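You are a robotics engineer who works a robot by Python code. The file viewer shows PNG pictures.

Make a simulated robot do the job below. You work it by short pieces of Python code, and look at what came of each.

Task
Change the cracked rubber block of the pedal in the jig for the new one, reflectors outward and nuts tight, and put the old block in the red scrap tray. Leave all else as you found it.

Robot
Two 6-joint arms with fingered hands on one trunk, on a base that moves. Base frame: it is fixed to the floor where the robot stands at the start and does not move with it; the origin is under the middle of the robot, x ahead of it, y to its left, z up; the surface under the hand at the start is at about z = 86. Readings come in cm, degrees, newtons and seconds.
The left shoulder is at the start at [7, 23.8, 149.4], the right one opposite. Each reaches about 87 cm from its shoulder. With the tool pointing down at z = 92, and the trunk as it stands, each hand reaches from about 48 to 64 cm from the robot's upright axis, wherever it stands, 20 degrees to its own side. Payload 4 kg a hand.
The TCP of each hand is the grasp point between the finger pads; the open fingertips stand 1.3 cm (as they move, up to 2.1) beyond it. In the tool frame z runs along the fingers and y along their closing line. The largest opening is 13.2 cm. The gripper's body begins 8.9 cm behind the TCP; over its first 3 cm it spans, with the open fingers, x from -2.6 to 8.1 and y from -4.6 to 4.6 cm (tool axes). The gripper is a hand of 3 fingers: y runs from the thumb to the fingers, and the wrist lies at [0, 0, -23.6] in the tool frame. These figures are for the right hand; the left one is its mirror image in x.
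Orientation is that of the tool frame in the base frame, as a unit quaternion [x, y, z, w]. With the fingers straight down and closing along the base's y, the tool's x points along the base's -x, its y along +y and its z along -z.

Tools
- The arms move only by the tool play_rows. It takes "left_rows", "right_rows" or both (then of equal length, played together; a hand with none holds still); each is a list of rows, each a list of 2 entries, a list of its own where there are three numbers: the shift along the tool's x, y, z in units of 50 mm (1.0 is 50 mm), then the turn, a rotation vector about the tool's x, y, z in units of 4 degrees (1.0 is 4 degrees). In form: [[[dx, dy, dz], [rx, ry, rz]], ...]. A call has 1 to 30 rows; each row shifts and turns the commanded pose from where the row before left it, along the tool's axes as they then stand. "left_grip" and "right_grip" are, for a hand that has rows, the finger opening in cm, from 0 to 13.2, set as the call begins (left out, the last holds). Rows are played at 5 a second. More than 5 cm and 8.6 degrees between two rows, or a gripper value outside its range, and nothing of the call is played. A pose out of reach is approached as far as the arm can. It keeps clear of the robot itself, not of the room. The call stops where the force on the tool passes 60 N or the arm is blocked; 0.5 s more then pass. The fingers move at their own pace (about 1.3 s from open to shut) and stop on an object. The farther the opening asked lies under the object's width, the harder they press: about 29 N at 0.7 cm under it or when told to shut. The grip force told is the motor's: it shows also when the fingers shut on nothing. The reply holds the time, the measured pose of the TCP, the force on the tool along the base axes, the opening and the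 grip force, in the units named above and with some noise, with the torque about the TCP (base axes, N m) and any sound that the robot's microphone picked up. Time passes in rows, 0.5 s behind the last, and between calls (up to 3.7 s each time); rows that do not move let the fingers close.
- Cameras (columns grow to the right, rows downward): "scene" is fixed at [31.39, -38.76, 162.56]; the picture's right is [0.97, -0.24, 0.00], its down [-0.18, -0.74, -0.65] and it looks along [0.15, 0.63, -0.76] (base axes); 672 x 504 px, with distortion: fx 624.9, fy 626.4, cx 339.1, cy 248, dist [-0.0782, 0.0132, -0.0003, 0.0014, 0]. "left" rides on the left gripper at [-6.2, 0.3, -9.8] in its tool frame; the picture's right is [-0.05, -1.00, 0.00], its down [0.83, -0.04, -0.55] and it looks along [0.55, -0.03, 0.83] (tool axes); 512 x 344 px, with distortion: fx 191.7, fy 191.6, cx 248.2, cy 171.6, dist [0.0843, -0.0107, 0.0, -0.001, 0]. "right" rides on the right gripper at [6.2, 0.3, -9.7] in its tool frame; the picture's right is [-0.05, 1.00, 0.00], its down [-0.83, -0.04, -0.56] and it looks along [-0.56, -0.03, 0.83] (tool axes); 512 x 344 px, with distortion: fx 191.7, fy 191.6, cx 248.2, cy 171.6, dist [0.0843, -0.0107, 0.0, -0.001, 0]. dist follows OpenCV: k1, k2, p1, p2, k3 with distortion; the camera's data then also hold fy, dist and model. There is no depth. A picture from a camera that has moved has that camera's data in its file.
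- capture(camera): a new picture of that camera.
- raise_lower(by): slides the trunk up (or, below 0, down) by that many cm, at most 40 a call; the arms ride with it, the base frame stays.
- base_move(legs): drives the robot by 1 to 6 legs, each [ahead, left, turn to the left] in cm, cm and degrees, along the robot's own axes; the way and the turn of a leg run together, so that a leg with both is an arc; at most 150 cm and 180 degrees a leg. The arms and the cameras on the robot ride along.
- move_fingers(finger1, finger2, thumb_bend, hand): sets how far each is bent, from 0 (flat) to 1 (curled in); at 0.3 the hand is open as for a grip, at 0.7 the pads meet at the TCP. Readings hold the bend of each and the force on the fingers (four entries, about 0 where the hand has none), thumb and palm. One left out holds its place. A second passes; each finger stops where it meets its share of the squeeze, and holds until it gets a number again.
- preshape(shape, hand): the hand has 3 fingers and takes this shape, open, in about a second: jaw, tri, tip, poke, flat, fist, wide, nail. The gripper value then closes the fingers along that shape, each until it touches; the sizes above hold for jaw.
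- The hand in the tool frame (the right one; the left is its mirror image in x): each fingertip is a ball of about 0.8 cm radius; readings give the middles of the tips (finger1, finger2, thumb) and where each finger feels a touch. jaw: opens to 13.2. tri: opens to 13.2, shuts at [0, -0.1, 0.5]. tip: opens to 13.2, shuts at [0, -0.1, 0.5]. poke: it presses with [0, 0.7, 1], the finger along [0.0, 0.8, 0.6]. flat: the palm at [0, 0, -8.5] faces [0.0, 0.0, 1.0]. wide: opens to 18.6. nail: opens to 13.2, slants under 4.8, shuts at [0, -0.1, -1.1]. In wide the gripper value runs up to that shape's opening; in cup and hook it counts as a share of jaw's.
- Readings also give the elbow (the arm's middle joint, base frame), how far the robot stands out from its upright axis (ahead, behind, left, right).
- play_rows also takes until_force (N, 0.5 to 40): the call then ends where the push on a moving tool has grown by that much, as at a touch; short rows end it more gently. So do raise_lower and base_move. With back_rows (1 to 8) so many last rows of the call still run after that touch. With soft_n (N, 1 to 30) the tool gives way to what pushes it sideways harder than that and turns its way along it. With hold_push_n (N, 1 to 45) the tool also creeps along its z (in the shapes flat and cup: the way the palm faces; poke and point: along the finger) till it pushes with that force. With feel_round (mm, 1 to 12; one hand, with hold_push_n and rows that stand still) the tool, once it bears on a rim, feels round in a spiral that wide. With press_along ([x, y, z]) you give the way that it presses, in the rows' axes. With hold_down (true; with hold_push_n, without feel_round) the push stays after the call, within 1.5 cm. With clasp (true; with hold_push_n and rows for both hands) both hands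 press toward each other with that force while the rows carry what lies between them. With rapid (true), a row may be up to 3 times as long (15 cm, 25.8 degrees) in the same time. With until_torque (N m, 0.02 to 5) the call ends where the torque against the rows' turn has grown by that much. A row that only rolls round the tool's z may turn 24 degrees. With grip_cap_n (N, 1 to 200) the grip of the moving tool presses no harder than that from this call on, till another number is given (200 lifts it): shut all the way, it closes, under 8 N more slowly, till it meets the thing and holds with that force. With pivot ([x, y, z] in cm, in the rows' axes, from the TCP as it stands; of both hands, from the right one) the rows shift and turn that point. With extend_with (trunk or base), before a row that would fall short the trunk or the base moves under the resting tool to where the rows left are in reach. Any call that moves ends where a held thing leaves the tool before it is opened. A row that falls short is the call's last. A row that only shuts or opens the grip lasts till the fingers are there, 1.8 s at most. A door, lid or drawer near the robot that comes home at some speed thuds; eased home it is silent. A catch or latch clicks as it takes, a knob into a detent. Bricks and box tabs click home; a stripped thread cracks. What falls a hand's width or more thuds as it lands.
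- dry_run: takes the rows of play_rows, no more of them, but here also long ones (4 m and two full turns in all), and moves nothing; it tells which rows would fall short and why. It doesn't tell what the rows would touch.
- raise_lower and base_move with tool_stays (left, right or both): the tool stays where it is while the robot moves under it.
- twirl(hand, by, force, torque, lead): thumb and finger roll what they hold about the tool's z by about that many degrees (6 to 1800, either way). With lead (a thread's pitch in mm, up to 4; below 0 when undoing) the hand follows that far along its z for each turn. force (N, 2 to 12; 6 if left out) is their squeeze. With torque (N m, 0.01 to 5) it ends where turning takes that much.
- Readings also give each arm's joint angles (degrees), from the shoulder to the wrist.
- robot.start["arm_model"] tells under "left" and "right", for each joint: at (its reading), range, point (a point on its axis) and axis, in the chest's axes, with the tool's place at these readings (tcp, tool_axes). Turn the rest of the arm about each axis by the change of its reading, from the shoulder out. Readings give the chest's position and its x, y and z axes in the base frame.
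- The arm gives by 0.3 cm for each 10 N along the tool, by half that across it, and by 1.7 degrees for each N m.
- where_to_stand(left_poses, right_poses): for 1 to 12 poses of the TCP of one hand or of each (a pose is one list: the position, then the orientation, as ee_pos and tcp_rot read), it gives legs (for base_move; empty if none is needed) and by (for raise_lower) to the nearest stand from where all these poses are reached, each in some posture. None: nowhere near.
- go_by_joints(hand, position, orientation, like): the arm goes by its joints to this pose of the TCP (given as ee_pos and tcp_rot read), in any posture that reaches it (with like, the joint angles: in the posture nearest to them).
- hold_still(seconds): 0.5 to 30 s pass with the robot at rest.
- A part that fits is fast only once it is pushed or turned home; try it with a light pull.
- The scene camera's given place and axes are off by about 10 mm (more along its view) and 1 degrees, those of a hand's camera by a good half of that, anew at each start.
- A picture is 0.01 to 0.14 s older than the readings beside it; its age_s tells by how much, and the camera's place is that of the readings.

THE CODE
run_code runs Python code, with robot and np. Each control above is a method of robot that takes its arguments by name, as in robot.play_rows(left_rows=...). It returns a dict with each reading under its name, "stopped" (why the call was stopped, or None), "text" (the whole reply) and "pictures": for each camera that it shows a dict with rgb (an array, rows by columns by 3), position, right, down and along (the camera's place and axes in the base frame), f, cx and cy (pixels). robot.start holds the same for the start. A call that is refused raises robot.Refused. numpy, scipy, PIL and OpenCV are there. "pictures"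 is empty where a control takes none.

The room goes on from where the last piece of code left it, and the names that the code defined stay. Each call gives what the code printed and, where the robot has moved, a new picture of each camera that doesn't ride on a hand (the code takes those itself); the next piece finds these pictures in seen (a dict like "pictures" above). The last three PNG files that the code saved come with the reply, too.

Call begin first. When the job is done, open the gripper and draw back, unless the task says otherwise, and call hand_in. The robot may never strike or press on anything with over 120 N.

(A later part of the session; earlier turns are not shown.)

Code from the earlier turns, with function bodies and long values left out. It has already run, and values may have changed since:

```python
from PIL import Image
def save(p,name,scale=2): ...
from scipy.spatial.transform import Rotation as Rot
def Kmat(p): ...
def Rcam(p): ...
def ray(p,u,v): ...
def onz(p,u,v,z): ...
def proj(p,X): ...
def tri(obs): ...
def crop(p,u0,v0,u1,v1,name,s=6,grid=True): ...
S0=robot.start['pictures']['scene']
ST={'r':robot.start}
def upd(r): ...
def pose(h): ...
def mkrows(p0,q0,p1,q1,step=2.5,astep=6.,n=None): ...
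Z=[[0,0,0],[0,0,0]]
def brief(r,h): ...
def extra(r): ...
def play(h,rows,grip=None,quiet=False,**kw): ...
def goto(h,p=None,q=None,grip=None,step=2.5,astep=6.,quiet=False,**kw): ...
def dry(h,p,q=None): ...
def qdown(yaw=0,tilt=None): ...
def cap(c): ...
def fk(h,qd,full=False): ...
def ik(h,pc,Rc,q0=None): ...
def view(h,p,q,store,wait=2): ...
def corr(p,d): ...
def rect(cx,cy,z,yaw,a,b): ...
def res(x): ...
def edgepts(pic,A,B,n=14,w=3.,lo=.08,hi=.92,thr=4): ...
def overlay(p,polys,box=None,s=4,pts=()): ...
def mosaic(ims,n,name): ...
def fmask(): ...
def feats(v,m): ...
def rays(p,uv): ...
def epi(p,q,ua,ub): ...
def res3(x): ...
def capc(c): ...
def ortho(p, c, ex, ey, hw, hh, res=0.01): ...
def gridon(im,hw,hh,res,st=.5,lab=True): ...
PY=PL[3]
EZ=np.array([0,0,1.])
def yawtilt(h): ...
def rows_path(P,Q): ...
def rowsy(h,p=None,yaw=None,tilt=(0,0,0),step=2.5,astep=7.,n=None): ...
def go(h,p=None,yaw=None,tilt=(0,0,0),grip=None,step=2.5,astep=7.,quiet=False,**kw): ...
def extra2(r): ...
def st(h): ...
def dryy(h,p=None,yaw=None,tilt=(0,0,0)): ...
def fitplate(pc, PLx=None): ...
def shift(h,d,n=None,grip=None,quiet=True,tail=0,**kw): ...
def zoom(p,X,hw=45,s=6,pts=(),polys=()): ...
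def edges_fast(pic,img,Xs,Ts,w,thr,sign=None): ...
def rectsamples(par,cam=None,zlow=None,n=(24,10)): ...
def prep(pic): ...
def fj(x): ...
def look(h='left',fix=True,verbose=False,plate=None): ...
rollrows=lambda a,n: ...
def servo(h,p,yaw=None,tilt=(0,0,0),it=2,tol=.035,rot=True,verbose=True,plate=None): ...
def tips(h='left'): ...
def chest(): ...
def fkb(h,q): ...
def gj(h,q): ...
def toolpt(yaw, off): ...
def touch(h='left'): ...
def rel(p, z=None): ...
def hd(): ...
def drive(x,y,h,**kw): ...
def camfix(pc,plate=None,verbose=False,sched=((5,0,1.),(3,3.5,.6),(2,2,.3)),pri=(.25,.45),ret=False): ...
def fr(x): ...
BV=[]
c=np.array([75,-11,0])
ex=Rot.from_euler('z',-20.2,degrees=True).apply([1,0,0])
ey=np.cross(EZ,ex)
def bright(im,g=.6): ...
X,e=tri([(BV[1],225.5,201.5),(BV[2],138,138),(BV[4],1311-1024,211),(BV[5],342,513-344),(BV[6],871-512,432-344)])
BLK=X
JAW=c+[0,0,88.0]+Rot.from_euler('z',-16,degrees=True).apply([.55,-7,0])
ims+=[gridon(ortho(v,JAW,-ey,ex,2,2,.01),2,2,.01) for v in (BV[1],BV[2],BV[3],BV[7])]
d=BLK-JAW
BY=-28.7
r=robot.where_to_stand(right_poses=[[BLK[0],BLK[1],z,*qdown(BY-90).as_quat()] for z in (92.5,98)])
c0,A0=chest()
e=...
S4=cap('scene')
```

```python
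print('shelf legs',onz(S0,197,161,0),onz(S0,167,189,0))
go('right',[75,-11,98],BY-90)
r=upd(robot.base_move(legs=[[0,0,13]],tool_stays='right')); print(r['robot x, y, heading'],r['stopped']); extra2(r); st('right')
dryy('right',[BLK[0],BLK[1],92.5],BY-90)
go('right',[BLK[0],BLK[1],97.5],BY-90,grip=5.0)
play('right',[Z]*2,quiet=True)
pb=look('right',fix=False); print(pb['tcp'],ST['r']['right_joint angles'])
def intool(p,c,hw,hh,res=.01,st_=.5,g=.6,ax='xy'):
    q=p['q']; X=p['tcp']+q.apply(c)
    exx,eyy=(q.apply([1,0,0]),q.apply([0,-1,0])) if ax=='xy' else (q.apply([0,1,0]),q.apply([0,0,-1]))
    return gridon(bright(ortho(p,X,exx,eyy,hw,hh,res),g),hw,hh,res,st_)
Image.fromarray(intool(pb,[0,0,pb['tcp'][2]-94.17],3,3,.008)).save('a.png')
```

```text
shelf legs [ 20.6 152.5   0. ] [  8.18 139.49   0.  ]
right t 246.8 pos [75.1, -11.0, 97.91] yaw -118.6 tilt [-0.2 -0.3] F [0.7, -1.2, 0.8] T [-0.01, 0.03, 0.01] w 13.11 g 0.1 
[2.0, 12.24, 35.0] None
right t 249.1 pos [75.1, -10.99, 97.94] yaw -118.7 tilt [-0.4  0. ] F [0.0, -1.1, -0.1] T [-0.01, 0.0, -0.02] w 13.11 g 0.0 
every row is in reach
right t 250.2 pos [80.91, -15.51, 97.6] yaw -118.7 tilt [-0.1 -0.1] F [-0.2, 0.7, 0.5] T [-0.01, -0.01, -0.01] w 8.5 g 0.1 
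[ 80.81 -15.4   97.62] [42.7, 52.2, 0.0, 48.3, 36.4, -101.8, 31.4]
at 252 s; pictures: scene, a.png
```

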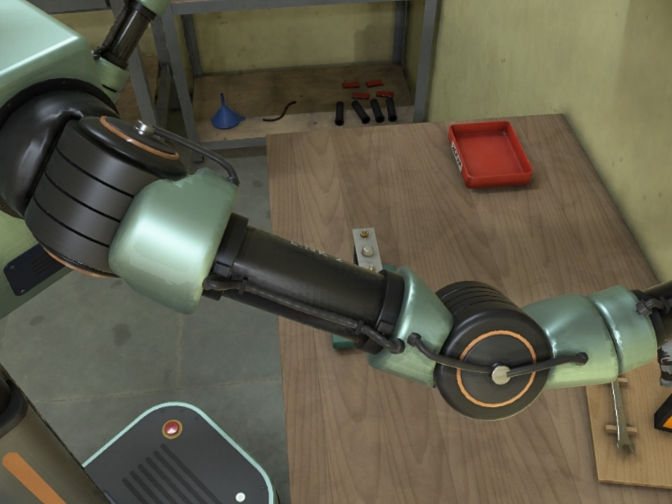

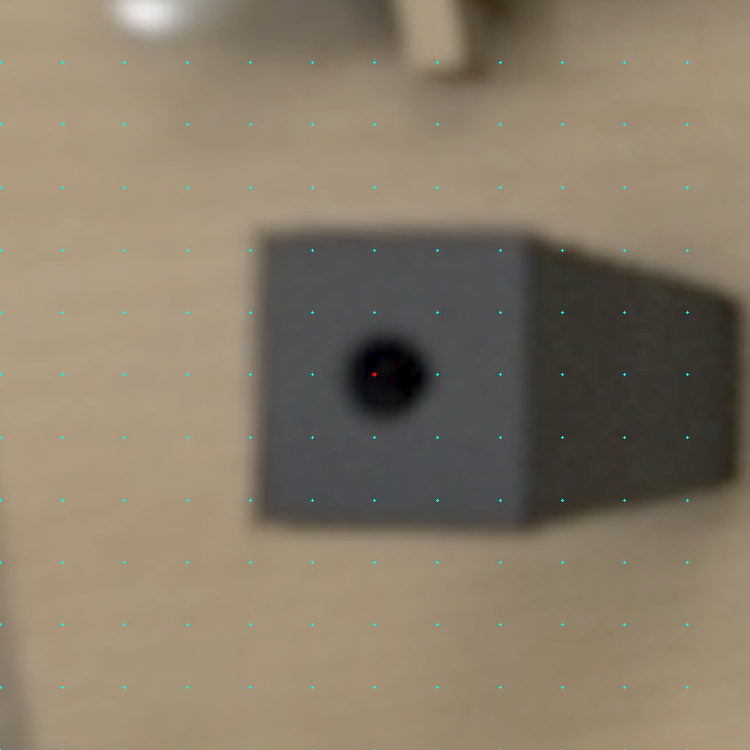

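```python
def tshift(h,d,n=None,grip=None,tail=0,quiet=True,**kw):
    d=np.array(d,float); n=n or max(1,int(np.ceil(np.linalg.norm(d)/1.0)))
    return play(h,[[[float(a) for a in d/n/5],[0,0,0]]]*n+[Z]*tail,grip,quiet=quiet,**kw)
tshift('right',[.12,0,0])
r=tshift('right',[0,0,4.8],n=10,until_force=4); st('right')
pb=look('right',fix=False); ims=[intool(pb,[0,0,pb['tcp'][2]-94.17],3,3,.01)]
r=play('right',[Z]*10,0.0,grip_cap_n=14,quiet=True); tips('right'); touch('right')
pb=look('right',fix=False); ims.append(intool(pb,[0,0,pb['tcp'][2]-94.17],3,3,.01)); print(pb['tcp'])
mosaic(ims,2,'a.png'); save(pb,'b.png')
```

```text
right t 254.4 pos [80.85, -15.24, 92.67] yaw -118.7 tilt [-0.1  0.1] F [-0.2, -0.9, 0.0] T [0.01, -0.02, -0.02] w 4.92 g 0.1 
   tips [[1.15, 1.78, 0.47], [-1.17, 1.81, 0.56], [0.02, -1.82, 0.36]] ff [6.0, 6.0, 0.0, 0.1, 12.1, 0.0] w 2.04 g 14.4 F [0.03, 0.11, 0.1] T [0.01, -0.01, 0.01]
    right_touch: [[1.17, 1.18, 0.46], [-1.07, 1.17, 0.53], [-0.05, -1.23, 0.42]]
[ 80.82 -15.31  92.66]
at 258 s; pictures: scene, a.png, b.png
```

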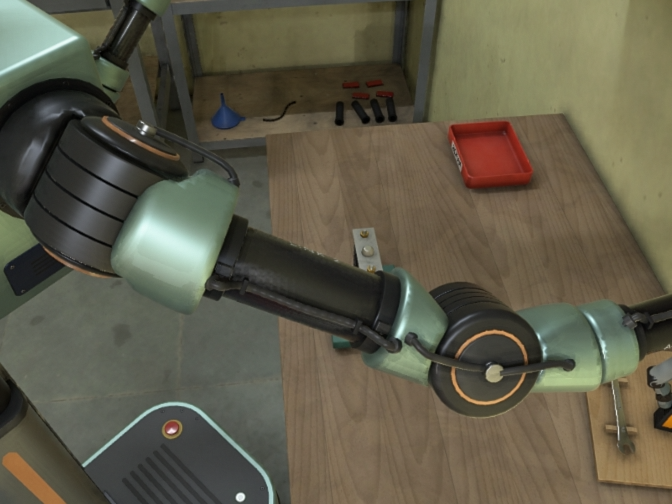

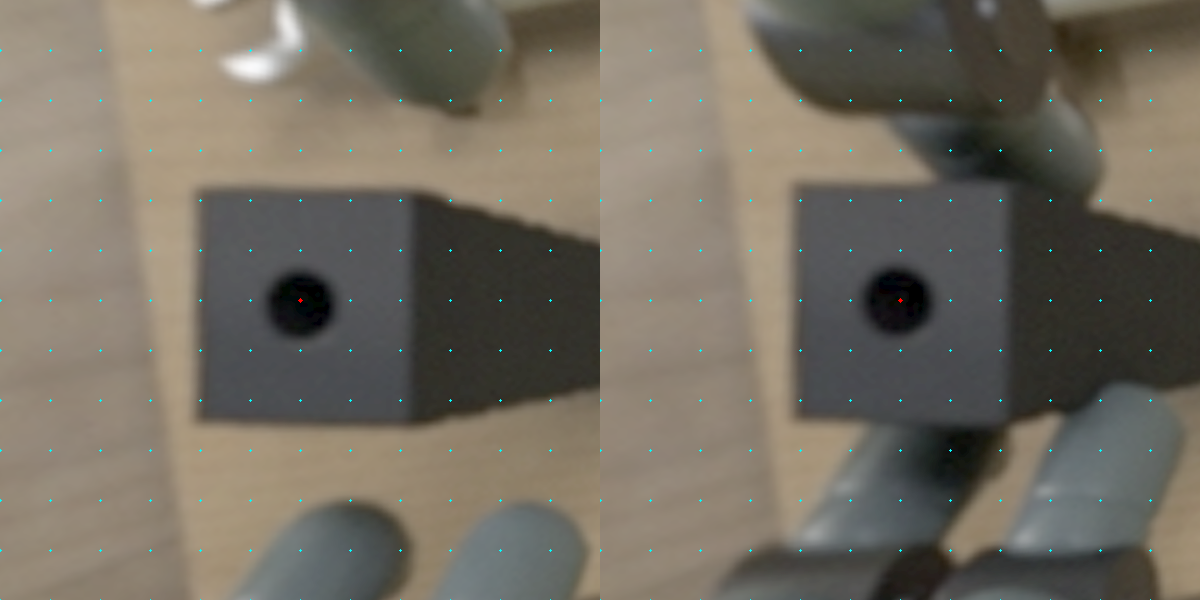

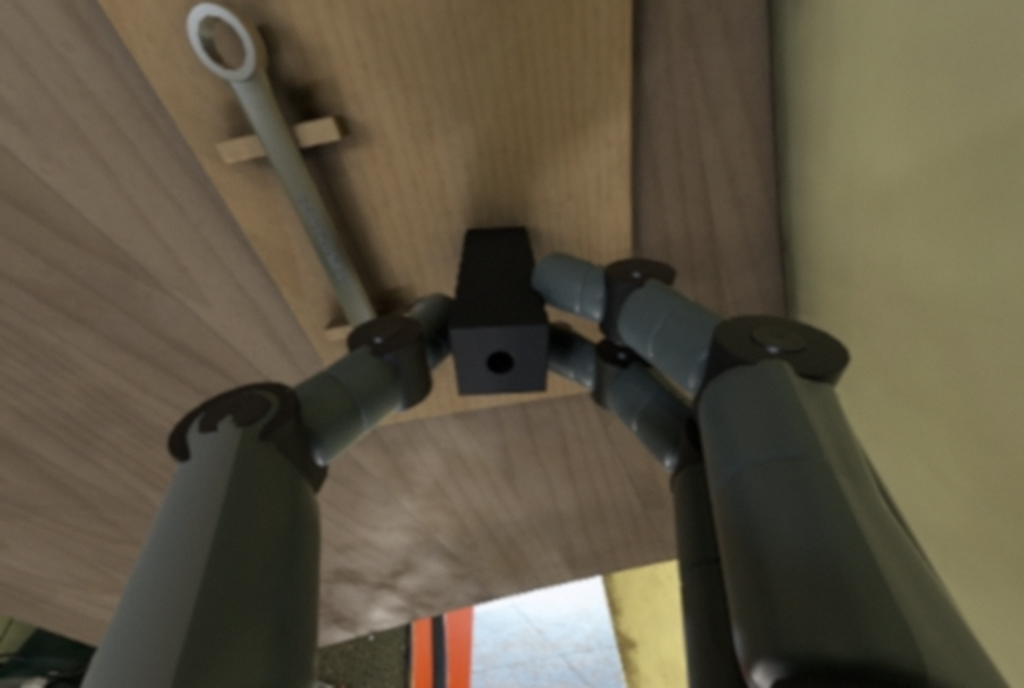

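```python
shift('right',[0,0,5],n=6); tips('right')
pb=look('right',fix=False); Image.fromarray(intool(pb,[0,0,-1.5],3,3,.01)).save('a.png')
r=upd(robot.raise_lower(by=12)); st('right'); extra2(r)
dryy('right',[66,5,108],PY-90) and go('right',[66,5,108],PY-90)
dryy('right',[61,22,97],PY-90)
print(ST['r']['right_elbow'],ST['r']['right_joint angles'])
```

```text
tips [[1.15, 1.78, 0.47], [-1.17, 1.81, 0.56], [0.02, -1.82, 0.36]] ff [6.1, 6.1, 0.0, 0.0, 12.0, 0.1] w 2.04 g 14.1 F [-0.2, -0.6, -0.6] T [-0.03, 0.02, 0.02]
right t 261.3 pos [81.01, -15.41, 108.29] yaw -118.7 tilt [-0.1  0.1] F [-1.2, -0.1, 0.1] T [0.05, -0.02, 0.03] w 0.0 g 1.0 the held thing left the tool; the commanded pose is now the measured one
   >> heard: thud
   >> stopped: the held thing left the tool; the commanded pose is now the measured one
right hand would fall short: row 13, 14, 15 (row 13: joint 5 at its end (1 is at the shoulder); short by 0.9 cm and 1.0 degrees; another posture of the arm reaches the last pose; with extend_with the robot looks for a place from which the rows are in reach)
every row is in reach
[49.3, -15.06, 127.66] [43.6, 52.3, 0.0, 48.6, 36.0, -102.7, 31.4]
at 261 s; pictures: scene, a.png
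```

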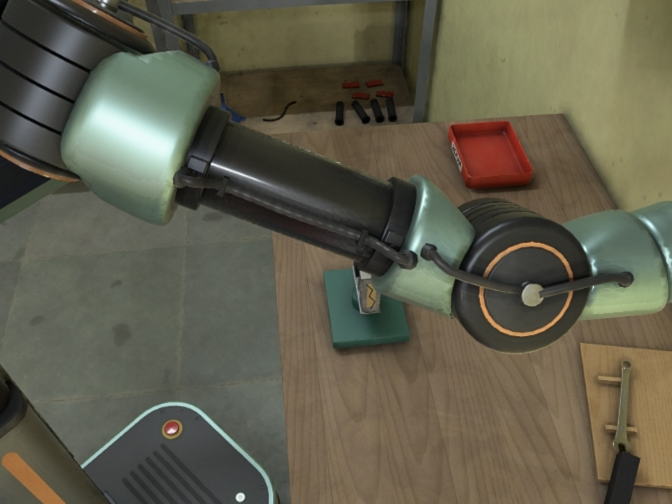

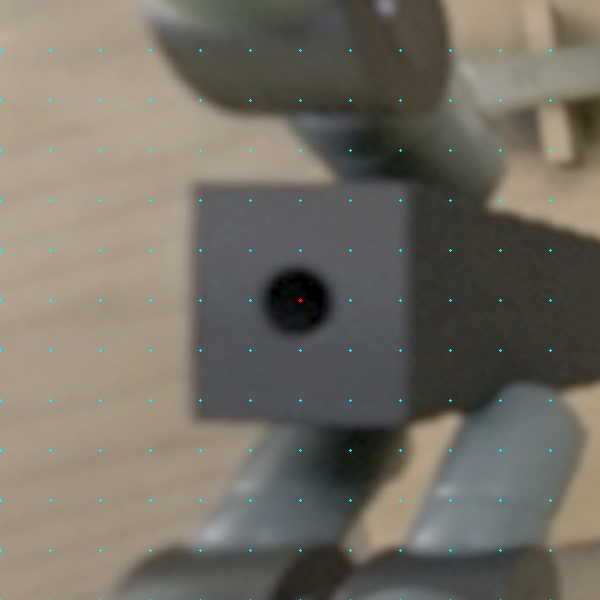

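```python
print(ST['r']['text'])
play('right',[Z]*6,10.0,quiet=True)
go('right',[75,-15,107],-110)
pb=look('right',fix=False); save(pb,'a.png'); B2=[pb]
S5=cap('scene'); crop(S5,560,335,672,504,'b.png',5)
```

```text
time_s: 261.3
left_ee_pos: [45.41, 74.95, 127.41]
left_tcp_rot: [-0.207, 0.707, 0.243, 0.631]
left_contact_force: [0.0, -0.5, 0.5]
left_wrist_torque: [-0.02, 0.0, -0.01]
left_width: 2.02
left_grip_force: 0.0
left_shape: nail
left_bend: [0.7, 0.7, 0.53]
left_finger forces: [0.0, 0.1, 0.1, 0.2, 0.0, 0.0]
left_fingertips: [[-1.25, 1.8, -1.07], [1.29, 1.88, -1.06], [0.0, -1.88, -1.22]]
left_joint angles: [22.3, 4.9, 0.0, 108.9, 0.0, -46.0, 89.8]
left_elbow: [5.01, 46.24, 111.02]
right_ee_pos: [81.01, -15.41, 108.29]
right_tcp_rot: [0.86, 0.51, -0.001, 0.0]
right_contact_force: [-1.2, -0.1, 0.1]
right_wrist_torque: [0.05, -0.02, 0.03]
right_width: 0.0
right_grip_force: 1.0
right_shape: jaw
right_bend: [0.7, 0.7, 0.7]
right_finger forces: [0.0, 0.0, 0.0, 0.1, 0.0, 0.0]
right_fingertips: [[1.17, 0.92, 0.46], [-1.22, 0.8, 0.67], [-0.09, -0.81, 0.41]]
right_joint angles: [43.6, 52.3, 0.0, 48.6, 36.0, -102.7, 31.4]
right_elbow: [49.3, -15.06, 127.66]
trunk travel left (down, up): [-84.1, 9.9]
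robot x, y, heading: [1.99, 12.24, 35.0]
stands out: [71.6, 25.7, 33.5, 73.0]
chest position: [2.83, 12.07, 139.5]
chest axes: [[0.8171, 0.5765, -0.0028], [-0.5765, 0.8171, 0.0013], [0.0031, 0.0006, 1.0]]
heard: thud
stopped: the held thing left the tool; the commanded pose is now the measured one
right t 265.5 pos [74.83, -14.94, 107.04] yaw -110.0 tilt [0.1 0.3] F [0.7, -1.0, 0.4] T [0.01, -0.04, 0.0] w 9.74 g 0.0
at 265 s; pictures: scene, a.png, b.png
```

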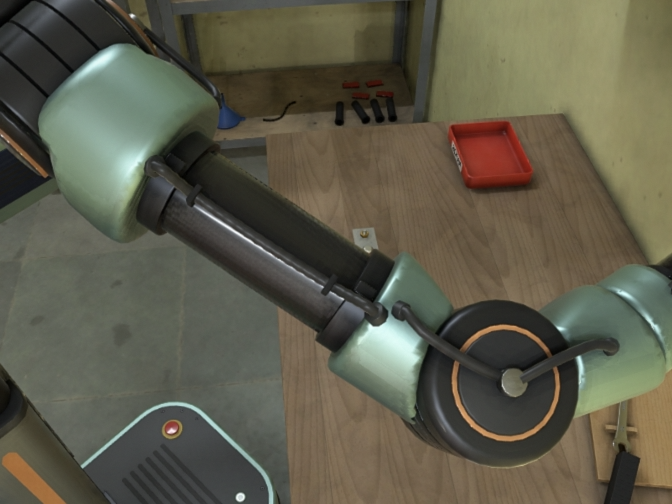

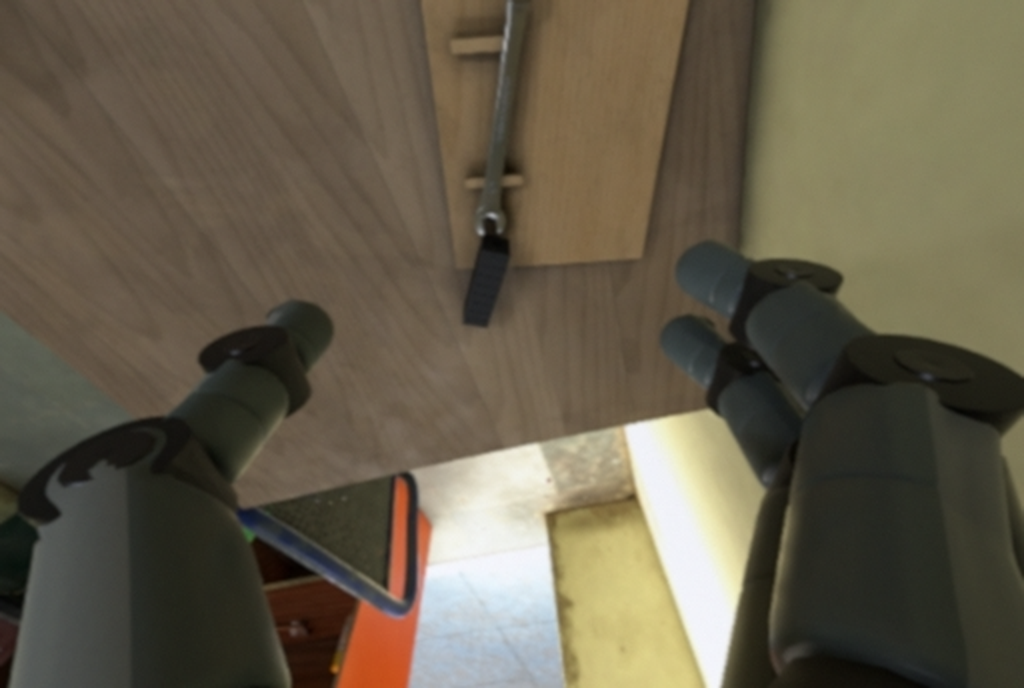

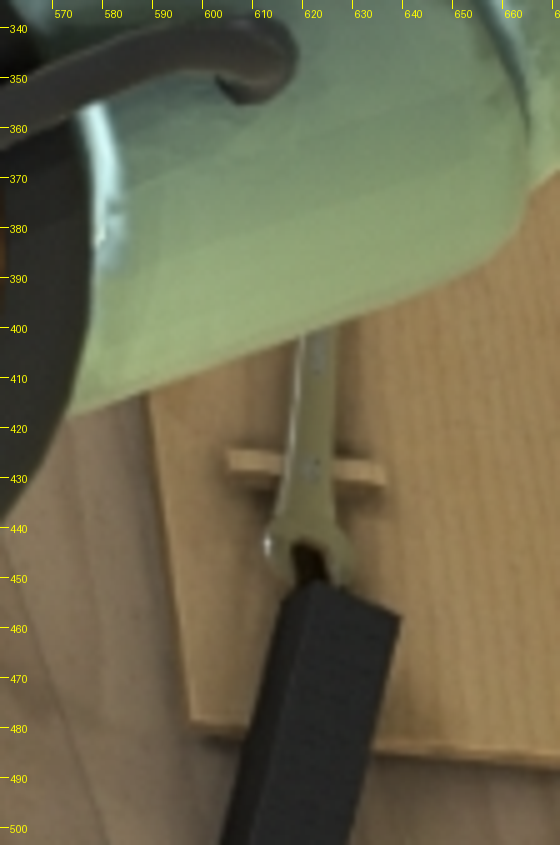

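```python
r=upd(robot.raise_lower(by=-10)); st('right')
B2=[]
for p,yaw in (([72,-21,95],-125),([72,-21,95],-200),([72,-21,95],-35),([75,-12,95],55)):
    go('right',p,yaw,quiet=True); play('right',[Z],quiet=True); B2.append(look('right',fix=False))
st('right'); print(ST['r']['right_elbow'])
mosaic([bright(b['rgb'],.7) for b in B2],2,'a.png')
mosaic([gridon(bright(ortho(v,[71,-22,88.7],[0,-1,0],[1,0,0],6,5,.02)),6,5,.02,st=1) for v in B2],2,'b.png')
```

```text
right t 267.3 pos [74.84, -15.05, 97.09] yaw -110.0 tilt [0.1 0.3] F [-0.4, -0.6, 0.2] T [0.03, 0.04, 0.02] w 9.74 g 0.1 
right t 268.4 pos [72.23, -20.62, 94.79] rot [0.885, 0.466, 0.002, 0.001] F [0.2, -0.7, 1.1] T [-0.01, 0.03, 0.02] w 9.74 g 0.1 stopped None
   >> right hand out of reach, approached as far as the arm can: row 3 (row 3: the arm can't take that pose from this posture; short by 0.4 cm and 1.0 degrees)
   >> right joints allow a turn about the tool's z of: [110.0, -220.0]
right t 270.4 pos [72.22, -20.68, 95.01] rot [0.983, 0.185, 0.001, 0.002] F [-0.4, -0.1, -0.2] T [0.02, 0.0, -0.02] w 9.74 g 0.0 stopped None
   >> right hand out of reach, approached as far as the arm can: row 6 (row 6: the arm can't take that pose from this posture; short by 0.3 cm and 7.0 degrees)
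   >> right joints allow a turn about the tool's z of: [80.0, -260.0]
right t 274.1 pos [72.11, -20.6, 94.98] rot [0.491, 0.871, 0.002, -0.002] F [-0.2, -0.1, -0.6] T [0.01, 0.02, -0.01] w 9.74 g 0.0 stopped None
   >> right hand out of reach, approached as far as the arm can: row 15 (row 15: the arm can't take that pose from this posture; short by 0.2 cm and 3.0 degrees)
   >> right joints allow a turn about the tool's z of: [180.0, -160.0]
right t 278.8 pos [74.84, -12.21, 94.85] yaw 54.9 tilt [0. 0.] F [0.1, 0.5, -0.4] T [-0.03, 0.02, -0.03] w 9.74 g 0.1 
[44.59, -20.93, 114.49]
at 279 s; pictures: scene, a.png, b.png
```

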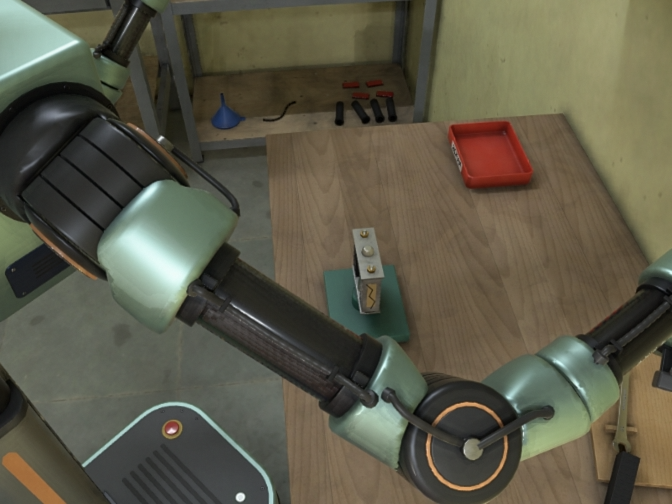

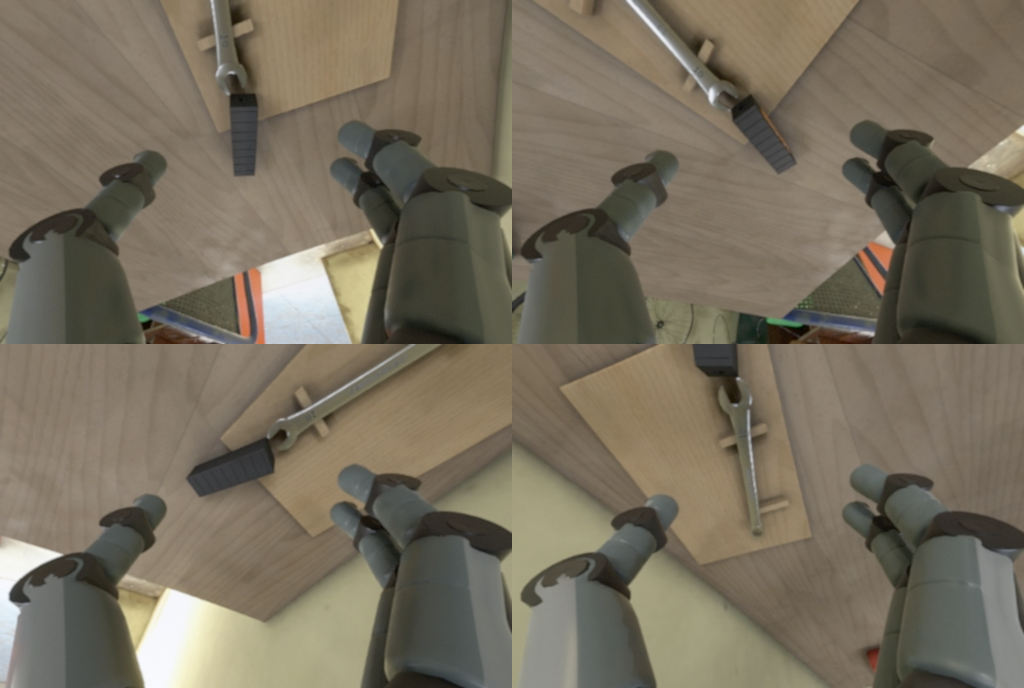

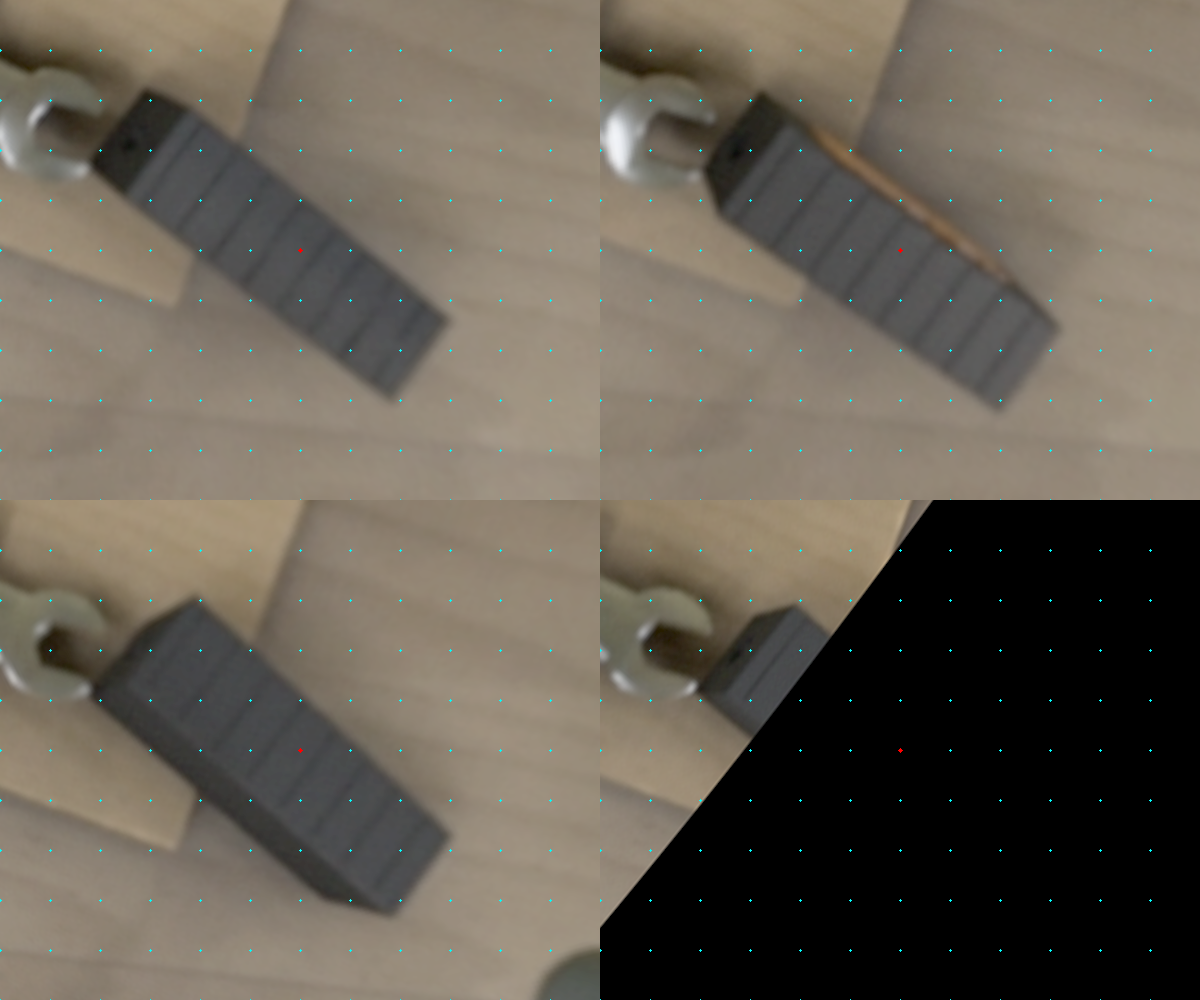

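```python
def orthopt(c,ex_,ey_,hw,hh,res,u,v): return np.array(c,float)+(u*res-hw)*np.array(ex_,float)+(hh-v*res)*np.array(ey_,float)
def tri_o(lst,c,ex_,ey_,hw,hh,res): return tri([(p,*proj(p,orthopt(c,ex_,ey_,hw,hh,res,u,v))[0]) for p,u,v in lst])
A_=([71,-22,88.7],[0,-1,0],[1,0,0],6,5,.02)
print(tri_o([(B2[0],195,108),(B2[1],193,124),(B2[2],197,98),(B2[3],197,104)],*A_))
print(tri_o([(B2[0],448,320),(B2[1],458,328),(B2[2],452,335)],*A_))
print(tri_o([(B2[0],395,403),(B2[1],401,412),(B2[2],393,415)],*A_))
go('right',[72,-16,97],-128.8,astep=8)
r=upd(robot.base_move(legs=[[0,0,-13]],tool_stays='right')); print(r['robot x, y, heading'],r['stopped']); extra2(r)
drive(1.0,5,22,tool_stays='right'); st('right')
dryy('right',[72,-20.5,88],-128.8); dryy('right',[72,-20.5,95],-128.8)
```

```text
(array([ 73.82, -19.77,  89.42]), [0.12, 0.11, 0.03, 0.04])
(array([ 69.31, -25.29,  88.26]), [0.11, 0.1, 0.02])
(array([ 67.67, -24.08,  88.38]), [0.1, 0.1, 0.04])
right t 284.0 pos [72.15, -15.94, 97.03] yaw -128.8 tilt [-0.1  0.2] F [1.0, -0.2, -0.7] T [0.0, 0.01, -0.02] w 9.74 g 0.1 
[2.74, 11.85, 22.4] None
base [0.86, 4.85, 21.8] None [71.5, 25.8, 33.6, 53.6]
right t 289.1 pos [71.94, -15.9, 96.96] yaw -128.6 tilt [0. 0.] F [-0.7, -0.7, -0.5] T [0.03, -0.01, 0.02] w 9.74 g 0.2 
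every row is in reach
every row is in reach
at 289 s; pictures: scene
```

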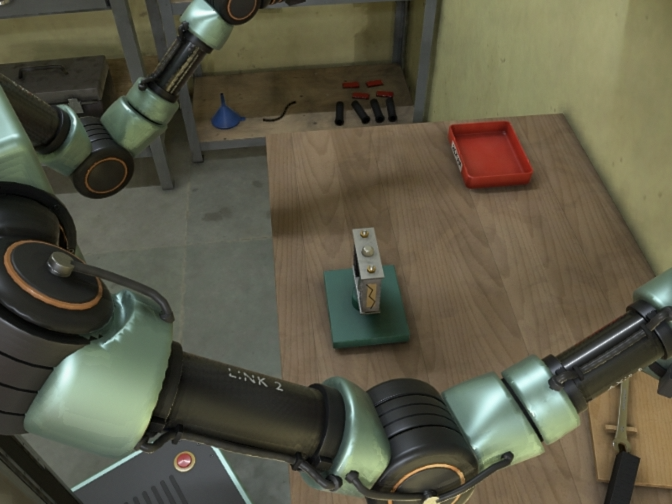

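```python
BC=np.array([70.89,-21.74,87.68]); tl=np.array([.774,-.633,0])*9; q=qdown(-129.3,tl)
go('right',BC-q.apply([0,0,5.5]),-129.3,tl,grip=4.6); play('right',[Z]*3,quiet=True)
pb=look('right',fix=False); print(pb['q'].inv().apply(BC-pb['tcp']))
ims=[intool(pb,[0,0,5.5-1.18],5,3,.0125)]
r=tshift('right',[0,0,4.85],n=10,until_force=4); st('right')
pb=look('right',fix=False); ims.append(intool(pb,[0,0,.65-1.18],5,3,.0125))
mosaic(ims,1,'a.png')
```

```text
right t 291.1 pos [70.46, -22.37, 93.18] yaw -129.4 tilt [ 6.7 -5.2] F [0.5, -0.2, 0.2] T [-0.02, 0.02, -0.01] w 4.71 g 0.1 
[-0.03 -0.07  5.44]
right t 294.4 pos [71.03, -21.74, 88.26] yaw -129.4 tilt [ 6.7 -5.2] F [-0.4, 0.4, -0.4] T [0.02, 0.0, -0.01] w 4.76 g 0.1
at 294 s; pictures: scene, a.png
```

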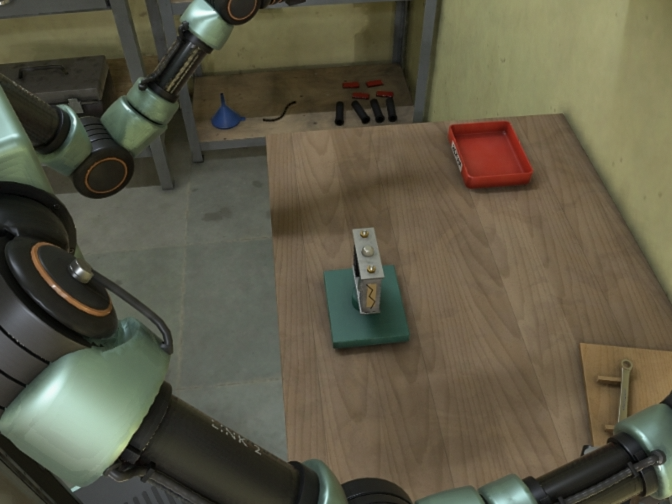

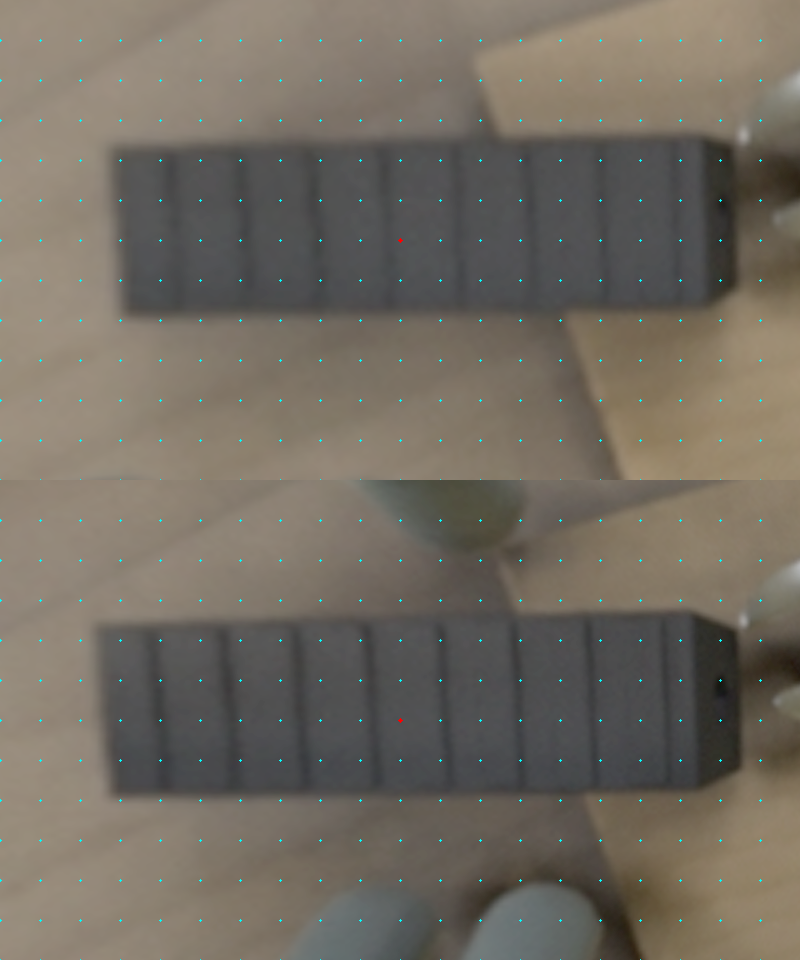

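```python
tshift('right',[0,-.12,0])
r=play('right',[Z]*10,0.0,grip_cap_n=14,quiet=True); tips('right'); touch('right')
r=shift('right',[-.5,-.6,2.0],n=5); tips('right'); touch('right')
go('right',[66,-22,89.5],-129.3,step=1.2); tips('right'); touch('right')
pb=look('right',fix=False); ims=[intool(pb,[0,0,.65-1.18],5,3,.0125)]
# try a trunk move while the block is only 1.5 cm above the bench
r=upd(robot.raise_lower(by=1.5)); st('right'); tips('right'); touch('right')
r=upd(robot.hold_still(seconds=3)); tips('right'); touch('right')
pb=look('right',fix=False); ims.append(intool(pb,[0,0,.65-1.18],5,3,.0125))
mosaic(ims,1,'a.png')
```

```text
tips [[1.24, 1.6, 0.57], [-1.22, 1.51, 0.5], [0.03, -1.84, 0.47]] ff [6.8, 6.8, 0.0, 0.1, 15.6, 0.0] w 1.61 g 13.5 F [-0.67, 0.55, 1.23] T [0.05, 0.03, 0.01]
    right_touch: [[1.21, 1.01, 0.55], [-1.19, 1.01, 0.41], [-0.01, -1.25, 0.53]]
   tips [[1.24, 1.6, 0.57], [-1.24, 1.57, 0.53], [0.03, -1.84, 0.47]] ff [6.9, 7.0, 0.0, 0.0, 13.7, 0.0] w 1.61 g 13.8 F [-0.4, 1.2, -1.0] T [-0.02, -0.02, -0.02]
    right_touch: [[1.31, 1.01, 0.52], [-1.26, 1.02, 0.54], [0.01, -1.27, 0.54]]
right t 300.9 pos [65.85, -22.0, 89.48] yaw -129.1 tilt [0.4 0. ] F [0.0, 0.3, -0.2] T [-0.04, 0.0, 0.01] w 1.61 g 14.1 
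   tips [[1.24, 1.6, 0.57], [-1.24, 1.57, 0.53], [0.03, -1.84, 0.47]] ff [6.9, 6.9, 0.0, 0.0, 13.7, 0.0] w 1.61 g 14.1 F [0.0, 0.3, -0.2] T [-0.04, 0.0, 0.01]
    right_touch: [[1.16, 1.02, 0.54], [-1.26, 0.91, 0.52], [0.01, -1.16, 0.55]]
right t 301.8 pos [65.85, -22.03, 90.87] yaw -129.1 tilt [0.4 0. ] F [-0.5, 0.5, -0.6] T [-0.03, -0.01, 0.0] w 1.64 g 14.2 
   tips [[1.17, 1.52, 0.5], [-1.27, 1.49, 0.49], [0.03, -1.84, 0.47]] ff [7.1, 7.0, 0.1, 0.0, 14.2, 0.0] w 1.64 g 14.2 F [-0.5, 0.5, -0.6] T [-0.03, -0.01, 0.0]
    right_touch: [[1.2, 0.96, 0.53], [-1.1, 1.02, 0.49], [-0.07, -1.16, 0.53]]
   tips [[1.17, 1.52, 0.5], [-1.27, 1.49, 0.49], [0.03, -1.84, 0.47]] ff [7.1, 7.1, 0.0, 0.1, 14.2, 0.0] w 1.64 g 14.7 F [-0.13, -0.11, -0.39] T [0.0, -0.02, 0.03]
    right_touch: [[1.22, 0.95, 0.49], [-1.25, 0.98, 0.59], [-0.01, -1.2, 0.5]]
at 305 s; pictures: scene, a.png
```

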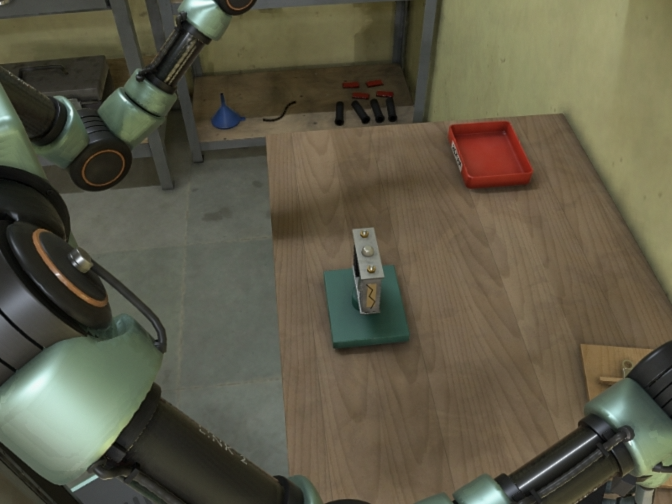

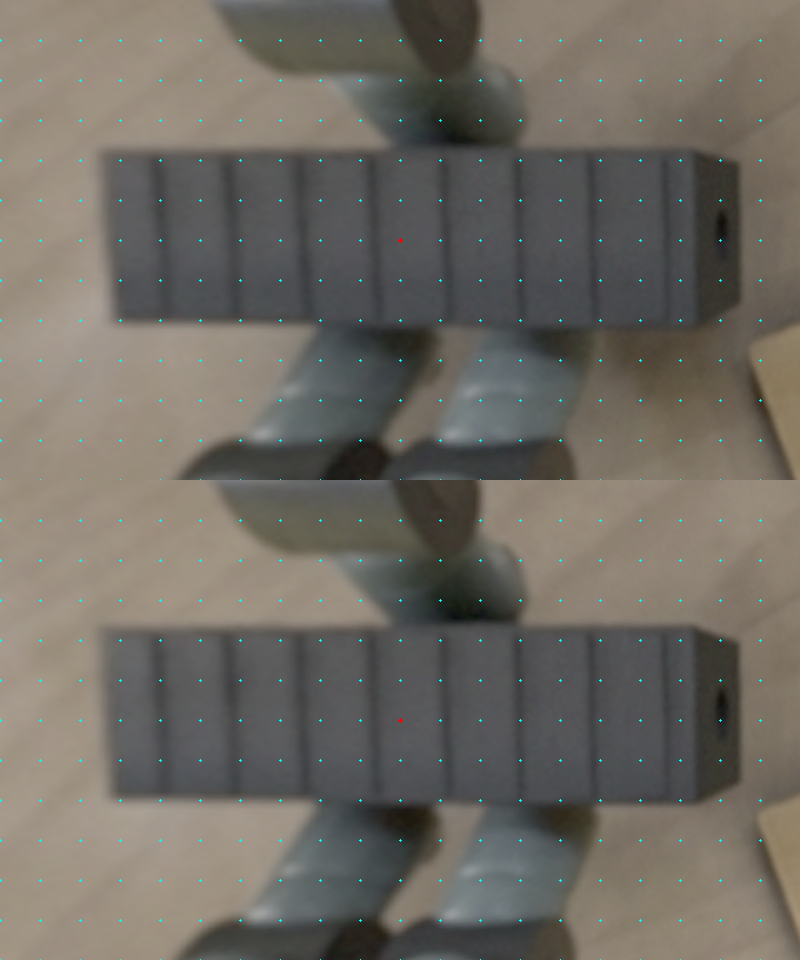

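```python
r=upd(robot.raise_lower(by=7,tool_stays='right')); st('right')
if dryy('right',[53,-10,89.5],-129.3) :
    go('right',[53,-10,89.5],-129.3,step=1.2); tips('right')
    r=shift('right',[0,0,-2.6],n=18,until_force=3); st('right')
    BLKPOSE=look('right',fix=False)
    play('right',[Z]*4,4.6,quiet=True)
    shift('right',[0,0,7],n=5)
    pb=look('right',fix=False); save(pb,'a.png'); st('right')
```

```text
right t 306.5 pos [65.89, -22.02, 90.9] yaw -129.1 tilt [ 0.2 -0.5] F [0.1, 0.4, -0.5] T [-0.01, 0.03, 0.02] w 1.64 g 14.0 
every row is in reach
right t 310.5 pos [53.08, -9.97, 89.64] yaw -129.6 tilt [ 0.2 -0.1] F [-0.6, 0.6, -0.7] T [-0.01, 0.0, -0.02] w 1.64 g 14.2 
   tips [[1.17, 1.52, 0.5], [-1.27, 1.49, 0.49], [0.03, -1.84, 0.47]] ff [7.2, 7.1, 0.0, 0.0, 14.2, 0.1] w 1.64 g 14.2 F [-0.6, 0.6, -0.7] T [-0.01, 0.0, -0.02]
right t 314.7 pos [53.2, -9.93, 87.7] yaw -129.6 tilt [ 0.2 -0.1] F [-0.5, 0.5, 0.7] T [-0.03, 0.03, -0.01] w 1.71 g 14.1 stopped in row 18 (right hand): the force on the tool changed by as much as was asked; the commanded pose now lies on the row's line, as far along as the tool got
right t 318.1 pos [53.12, -9.85, 94.65] yaw -129.6 tilt [ 0.3 -0.1] F [-0.2, 0.0, 0.2] T [0.0, 0.01, 0.0] w 4.58 g 0.0
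at 318 s; pictures: scene, a.png
```

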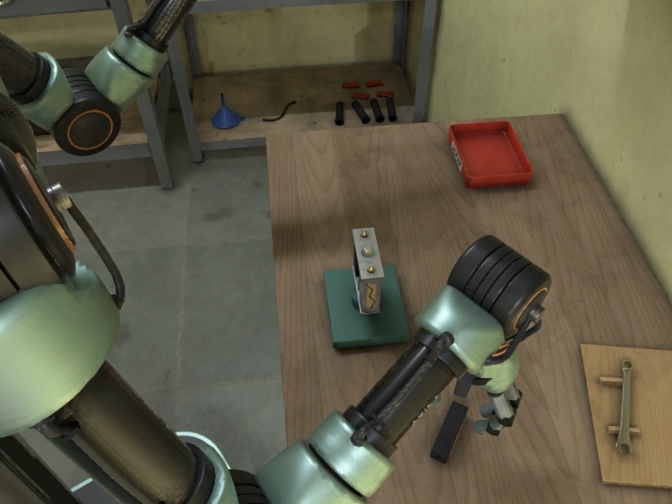

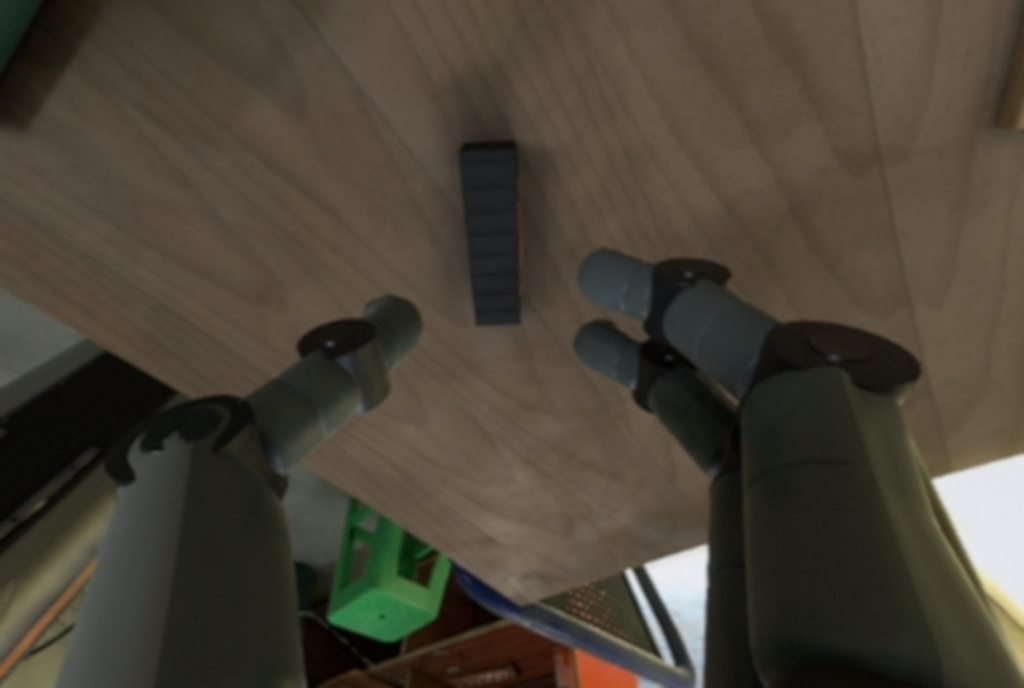

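```python
go('right',[68,-11,96],-129,grip=8)
go('right',[75.5,-12,95],-120)
r=upd(robot.raise_lower(by=-8,tool_stays='right'))
B3=[]
for yaw in (-120,-75,-30,15,60):
    go('right',[75.5,-12,93],yaw,quiet=True); play('right',[Z],quiet=True); B3.append(look('right',fix=False))
st('right')
ex=Rot.from_euler('z',-30,degrees=True).apply([1,0,0]); ey=np.cross(EZ,ex)
mosaic([gridon(bright(ortho(v,[76,-12,88.0],-ey,ex,8.5,2.2,.015),.8),8.5,2.2,.015,st=1) for v in B3],1,'a.png')
mosaic([bright(b['rgb'],.7) for b in B3],3,'b.png')
```

```text
right t 319.8 pos [67.99, -11.05, 95.91] yaw -129.2 tilt [-0.4  0.2] F [0.0, 0.1, -0.1] T [0.0, -0.05, -0.03] w 7.92 g 0.0 
right t 322.0 pos [75.51, -11.86, 94.93] yaw -119.8 tilt [-0.2  0.1] F [0.0, 0.2, -0.3] T [-0.01, 0.02, 0.04] w 7.92 g 0.1 
right t 333.5 pos [75.61, -11.92, 92.97] yaw 59.8 tilt [-0.  -0.2] F [0.2, -1.2, 1.2] T [0.0, 0.02, 0.0] w 7.92 g 0.0
at 334 s; pictures: scene, a.png, b.png
```

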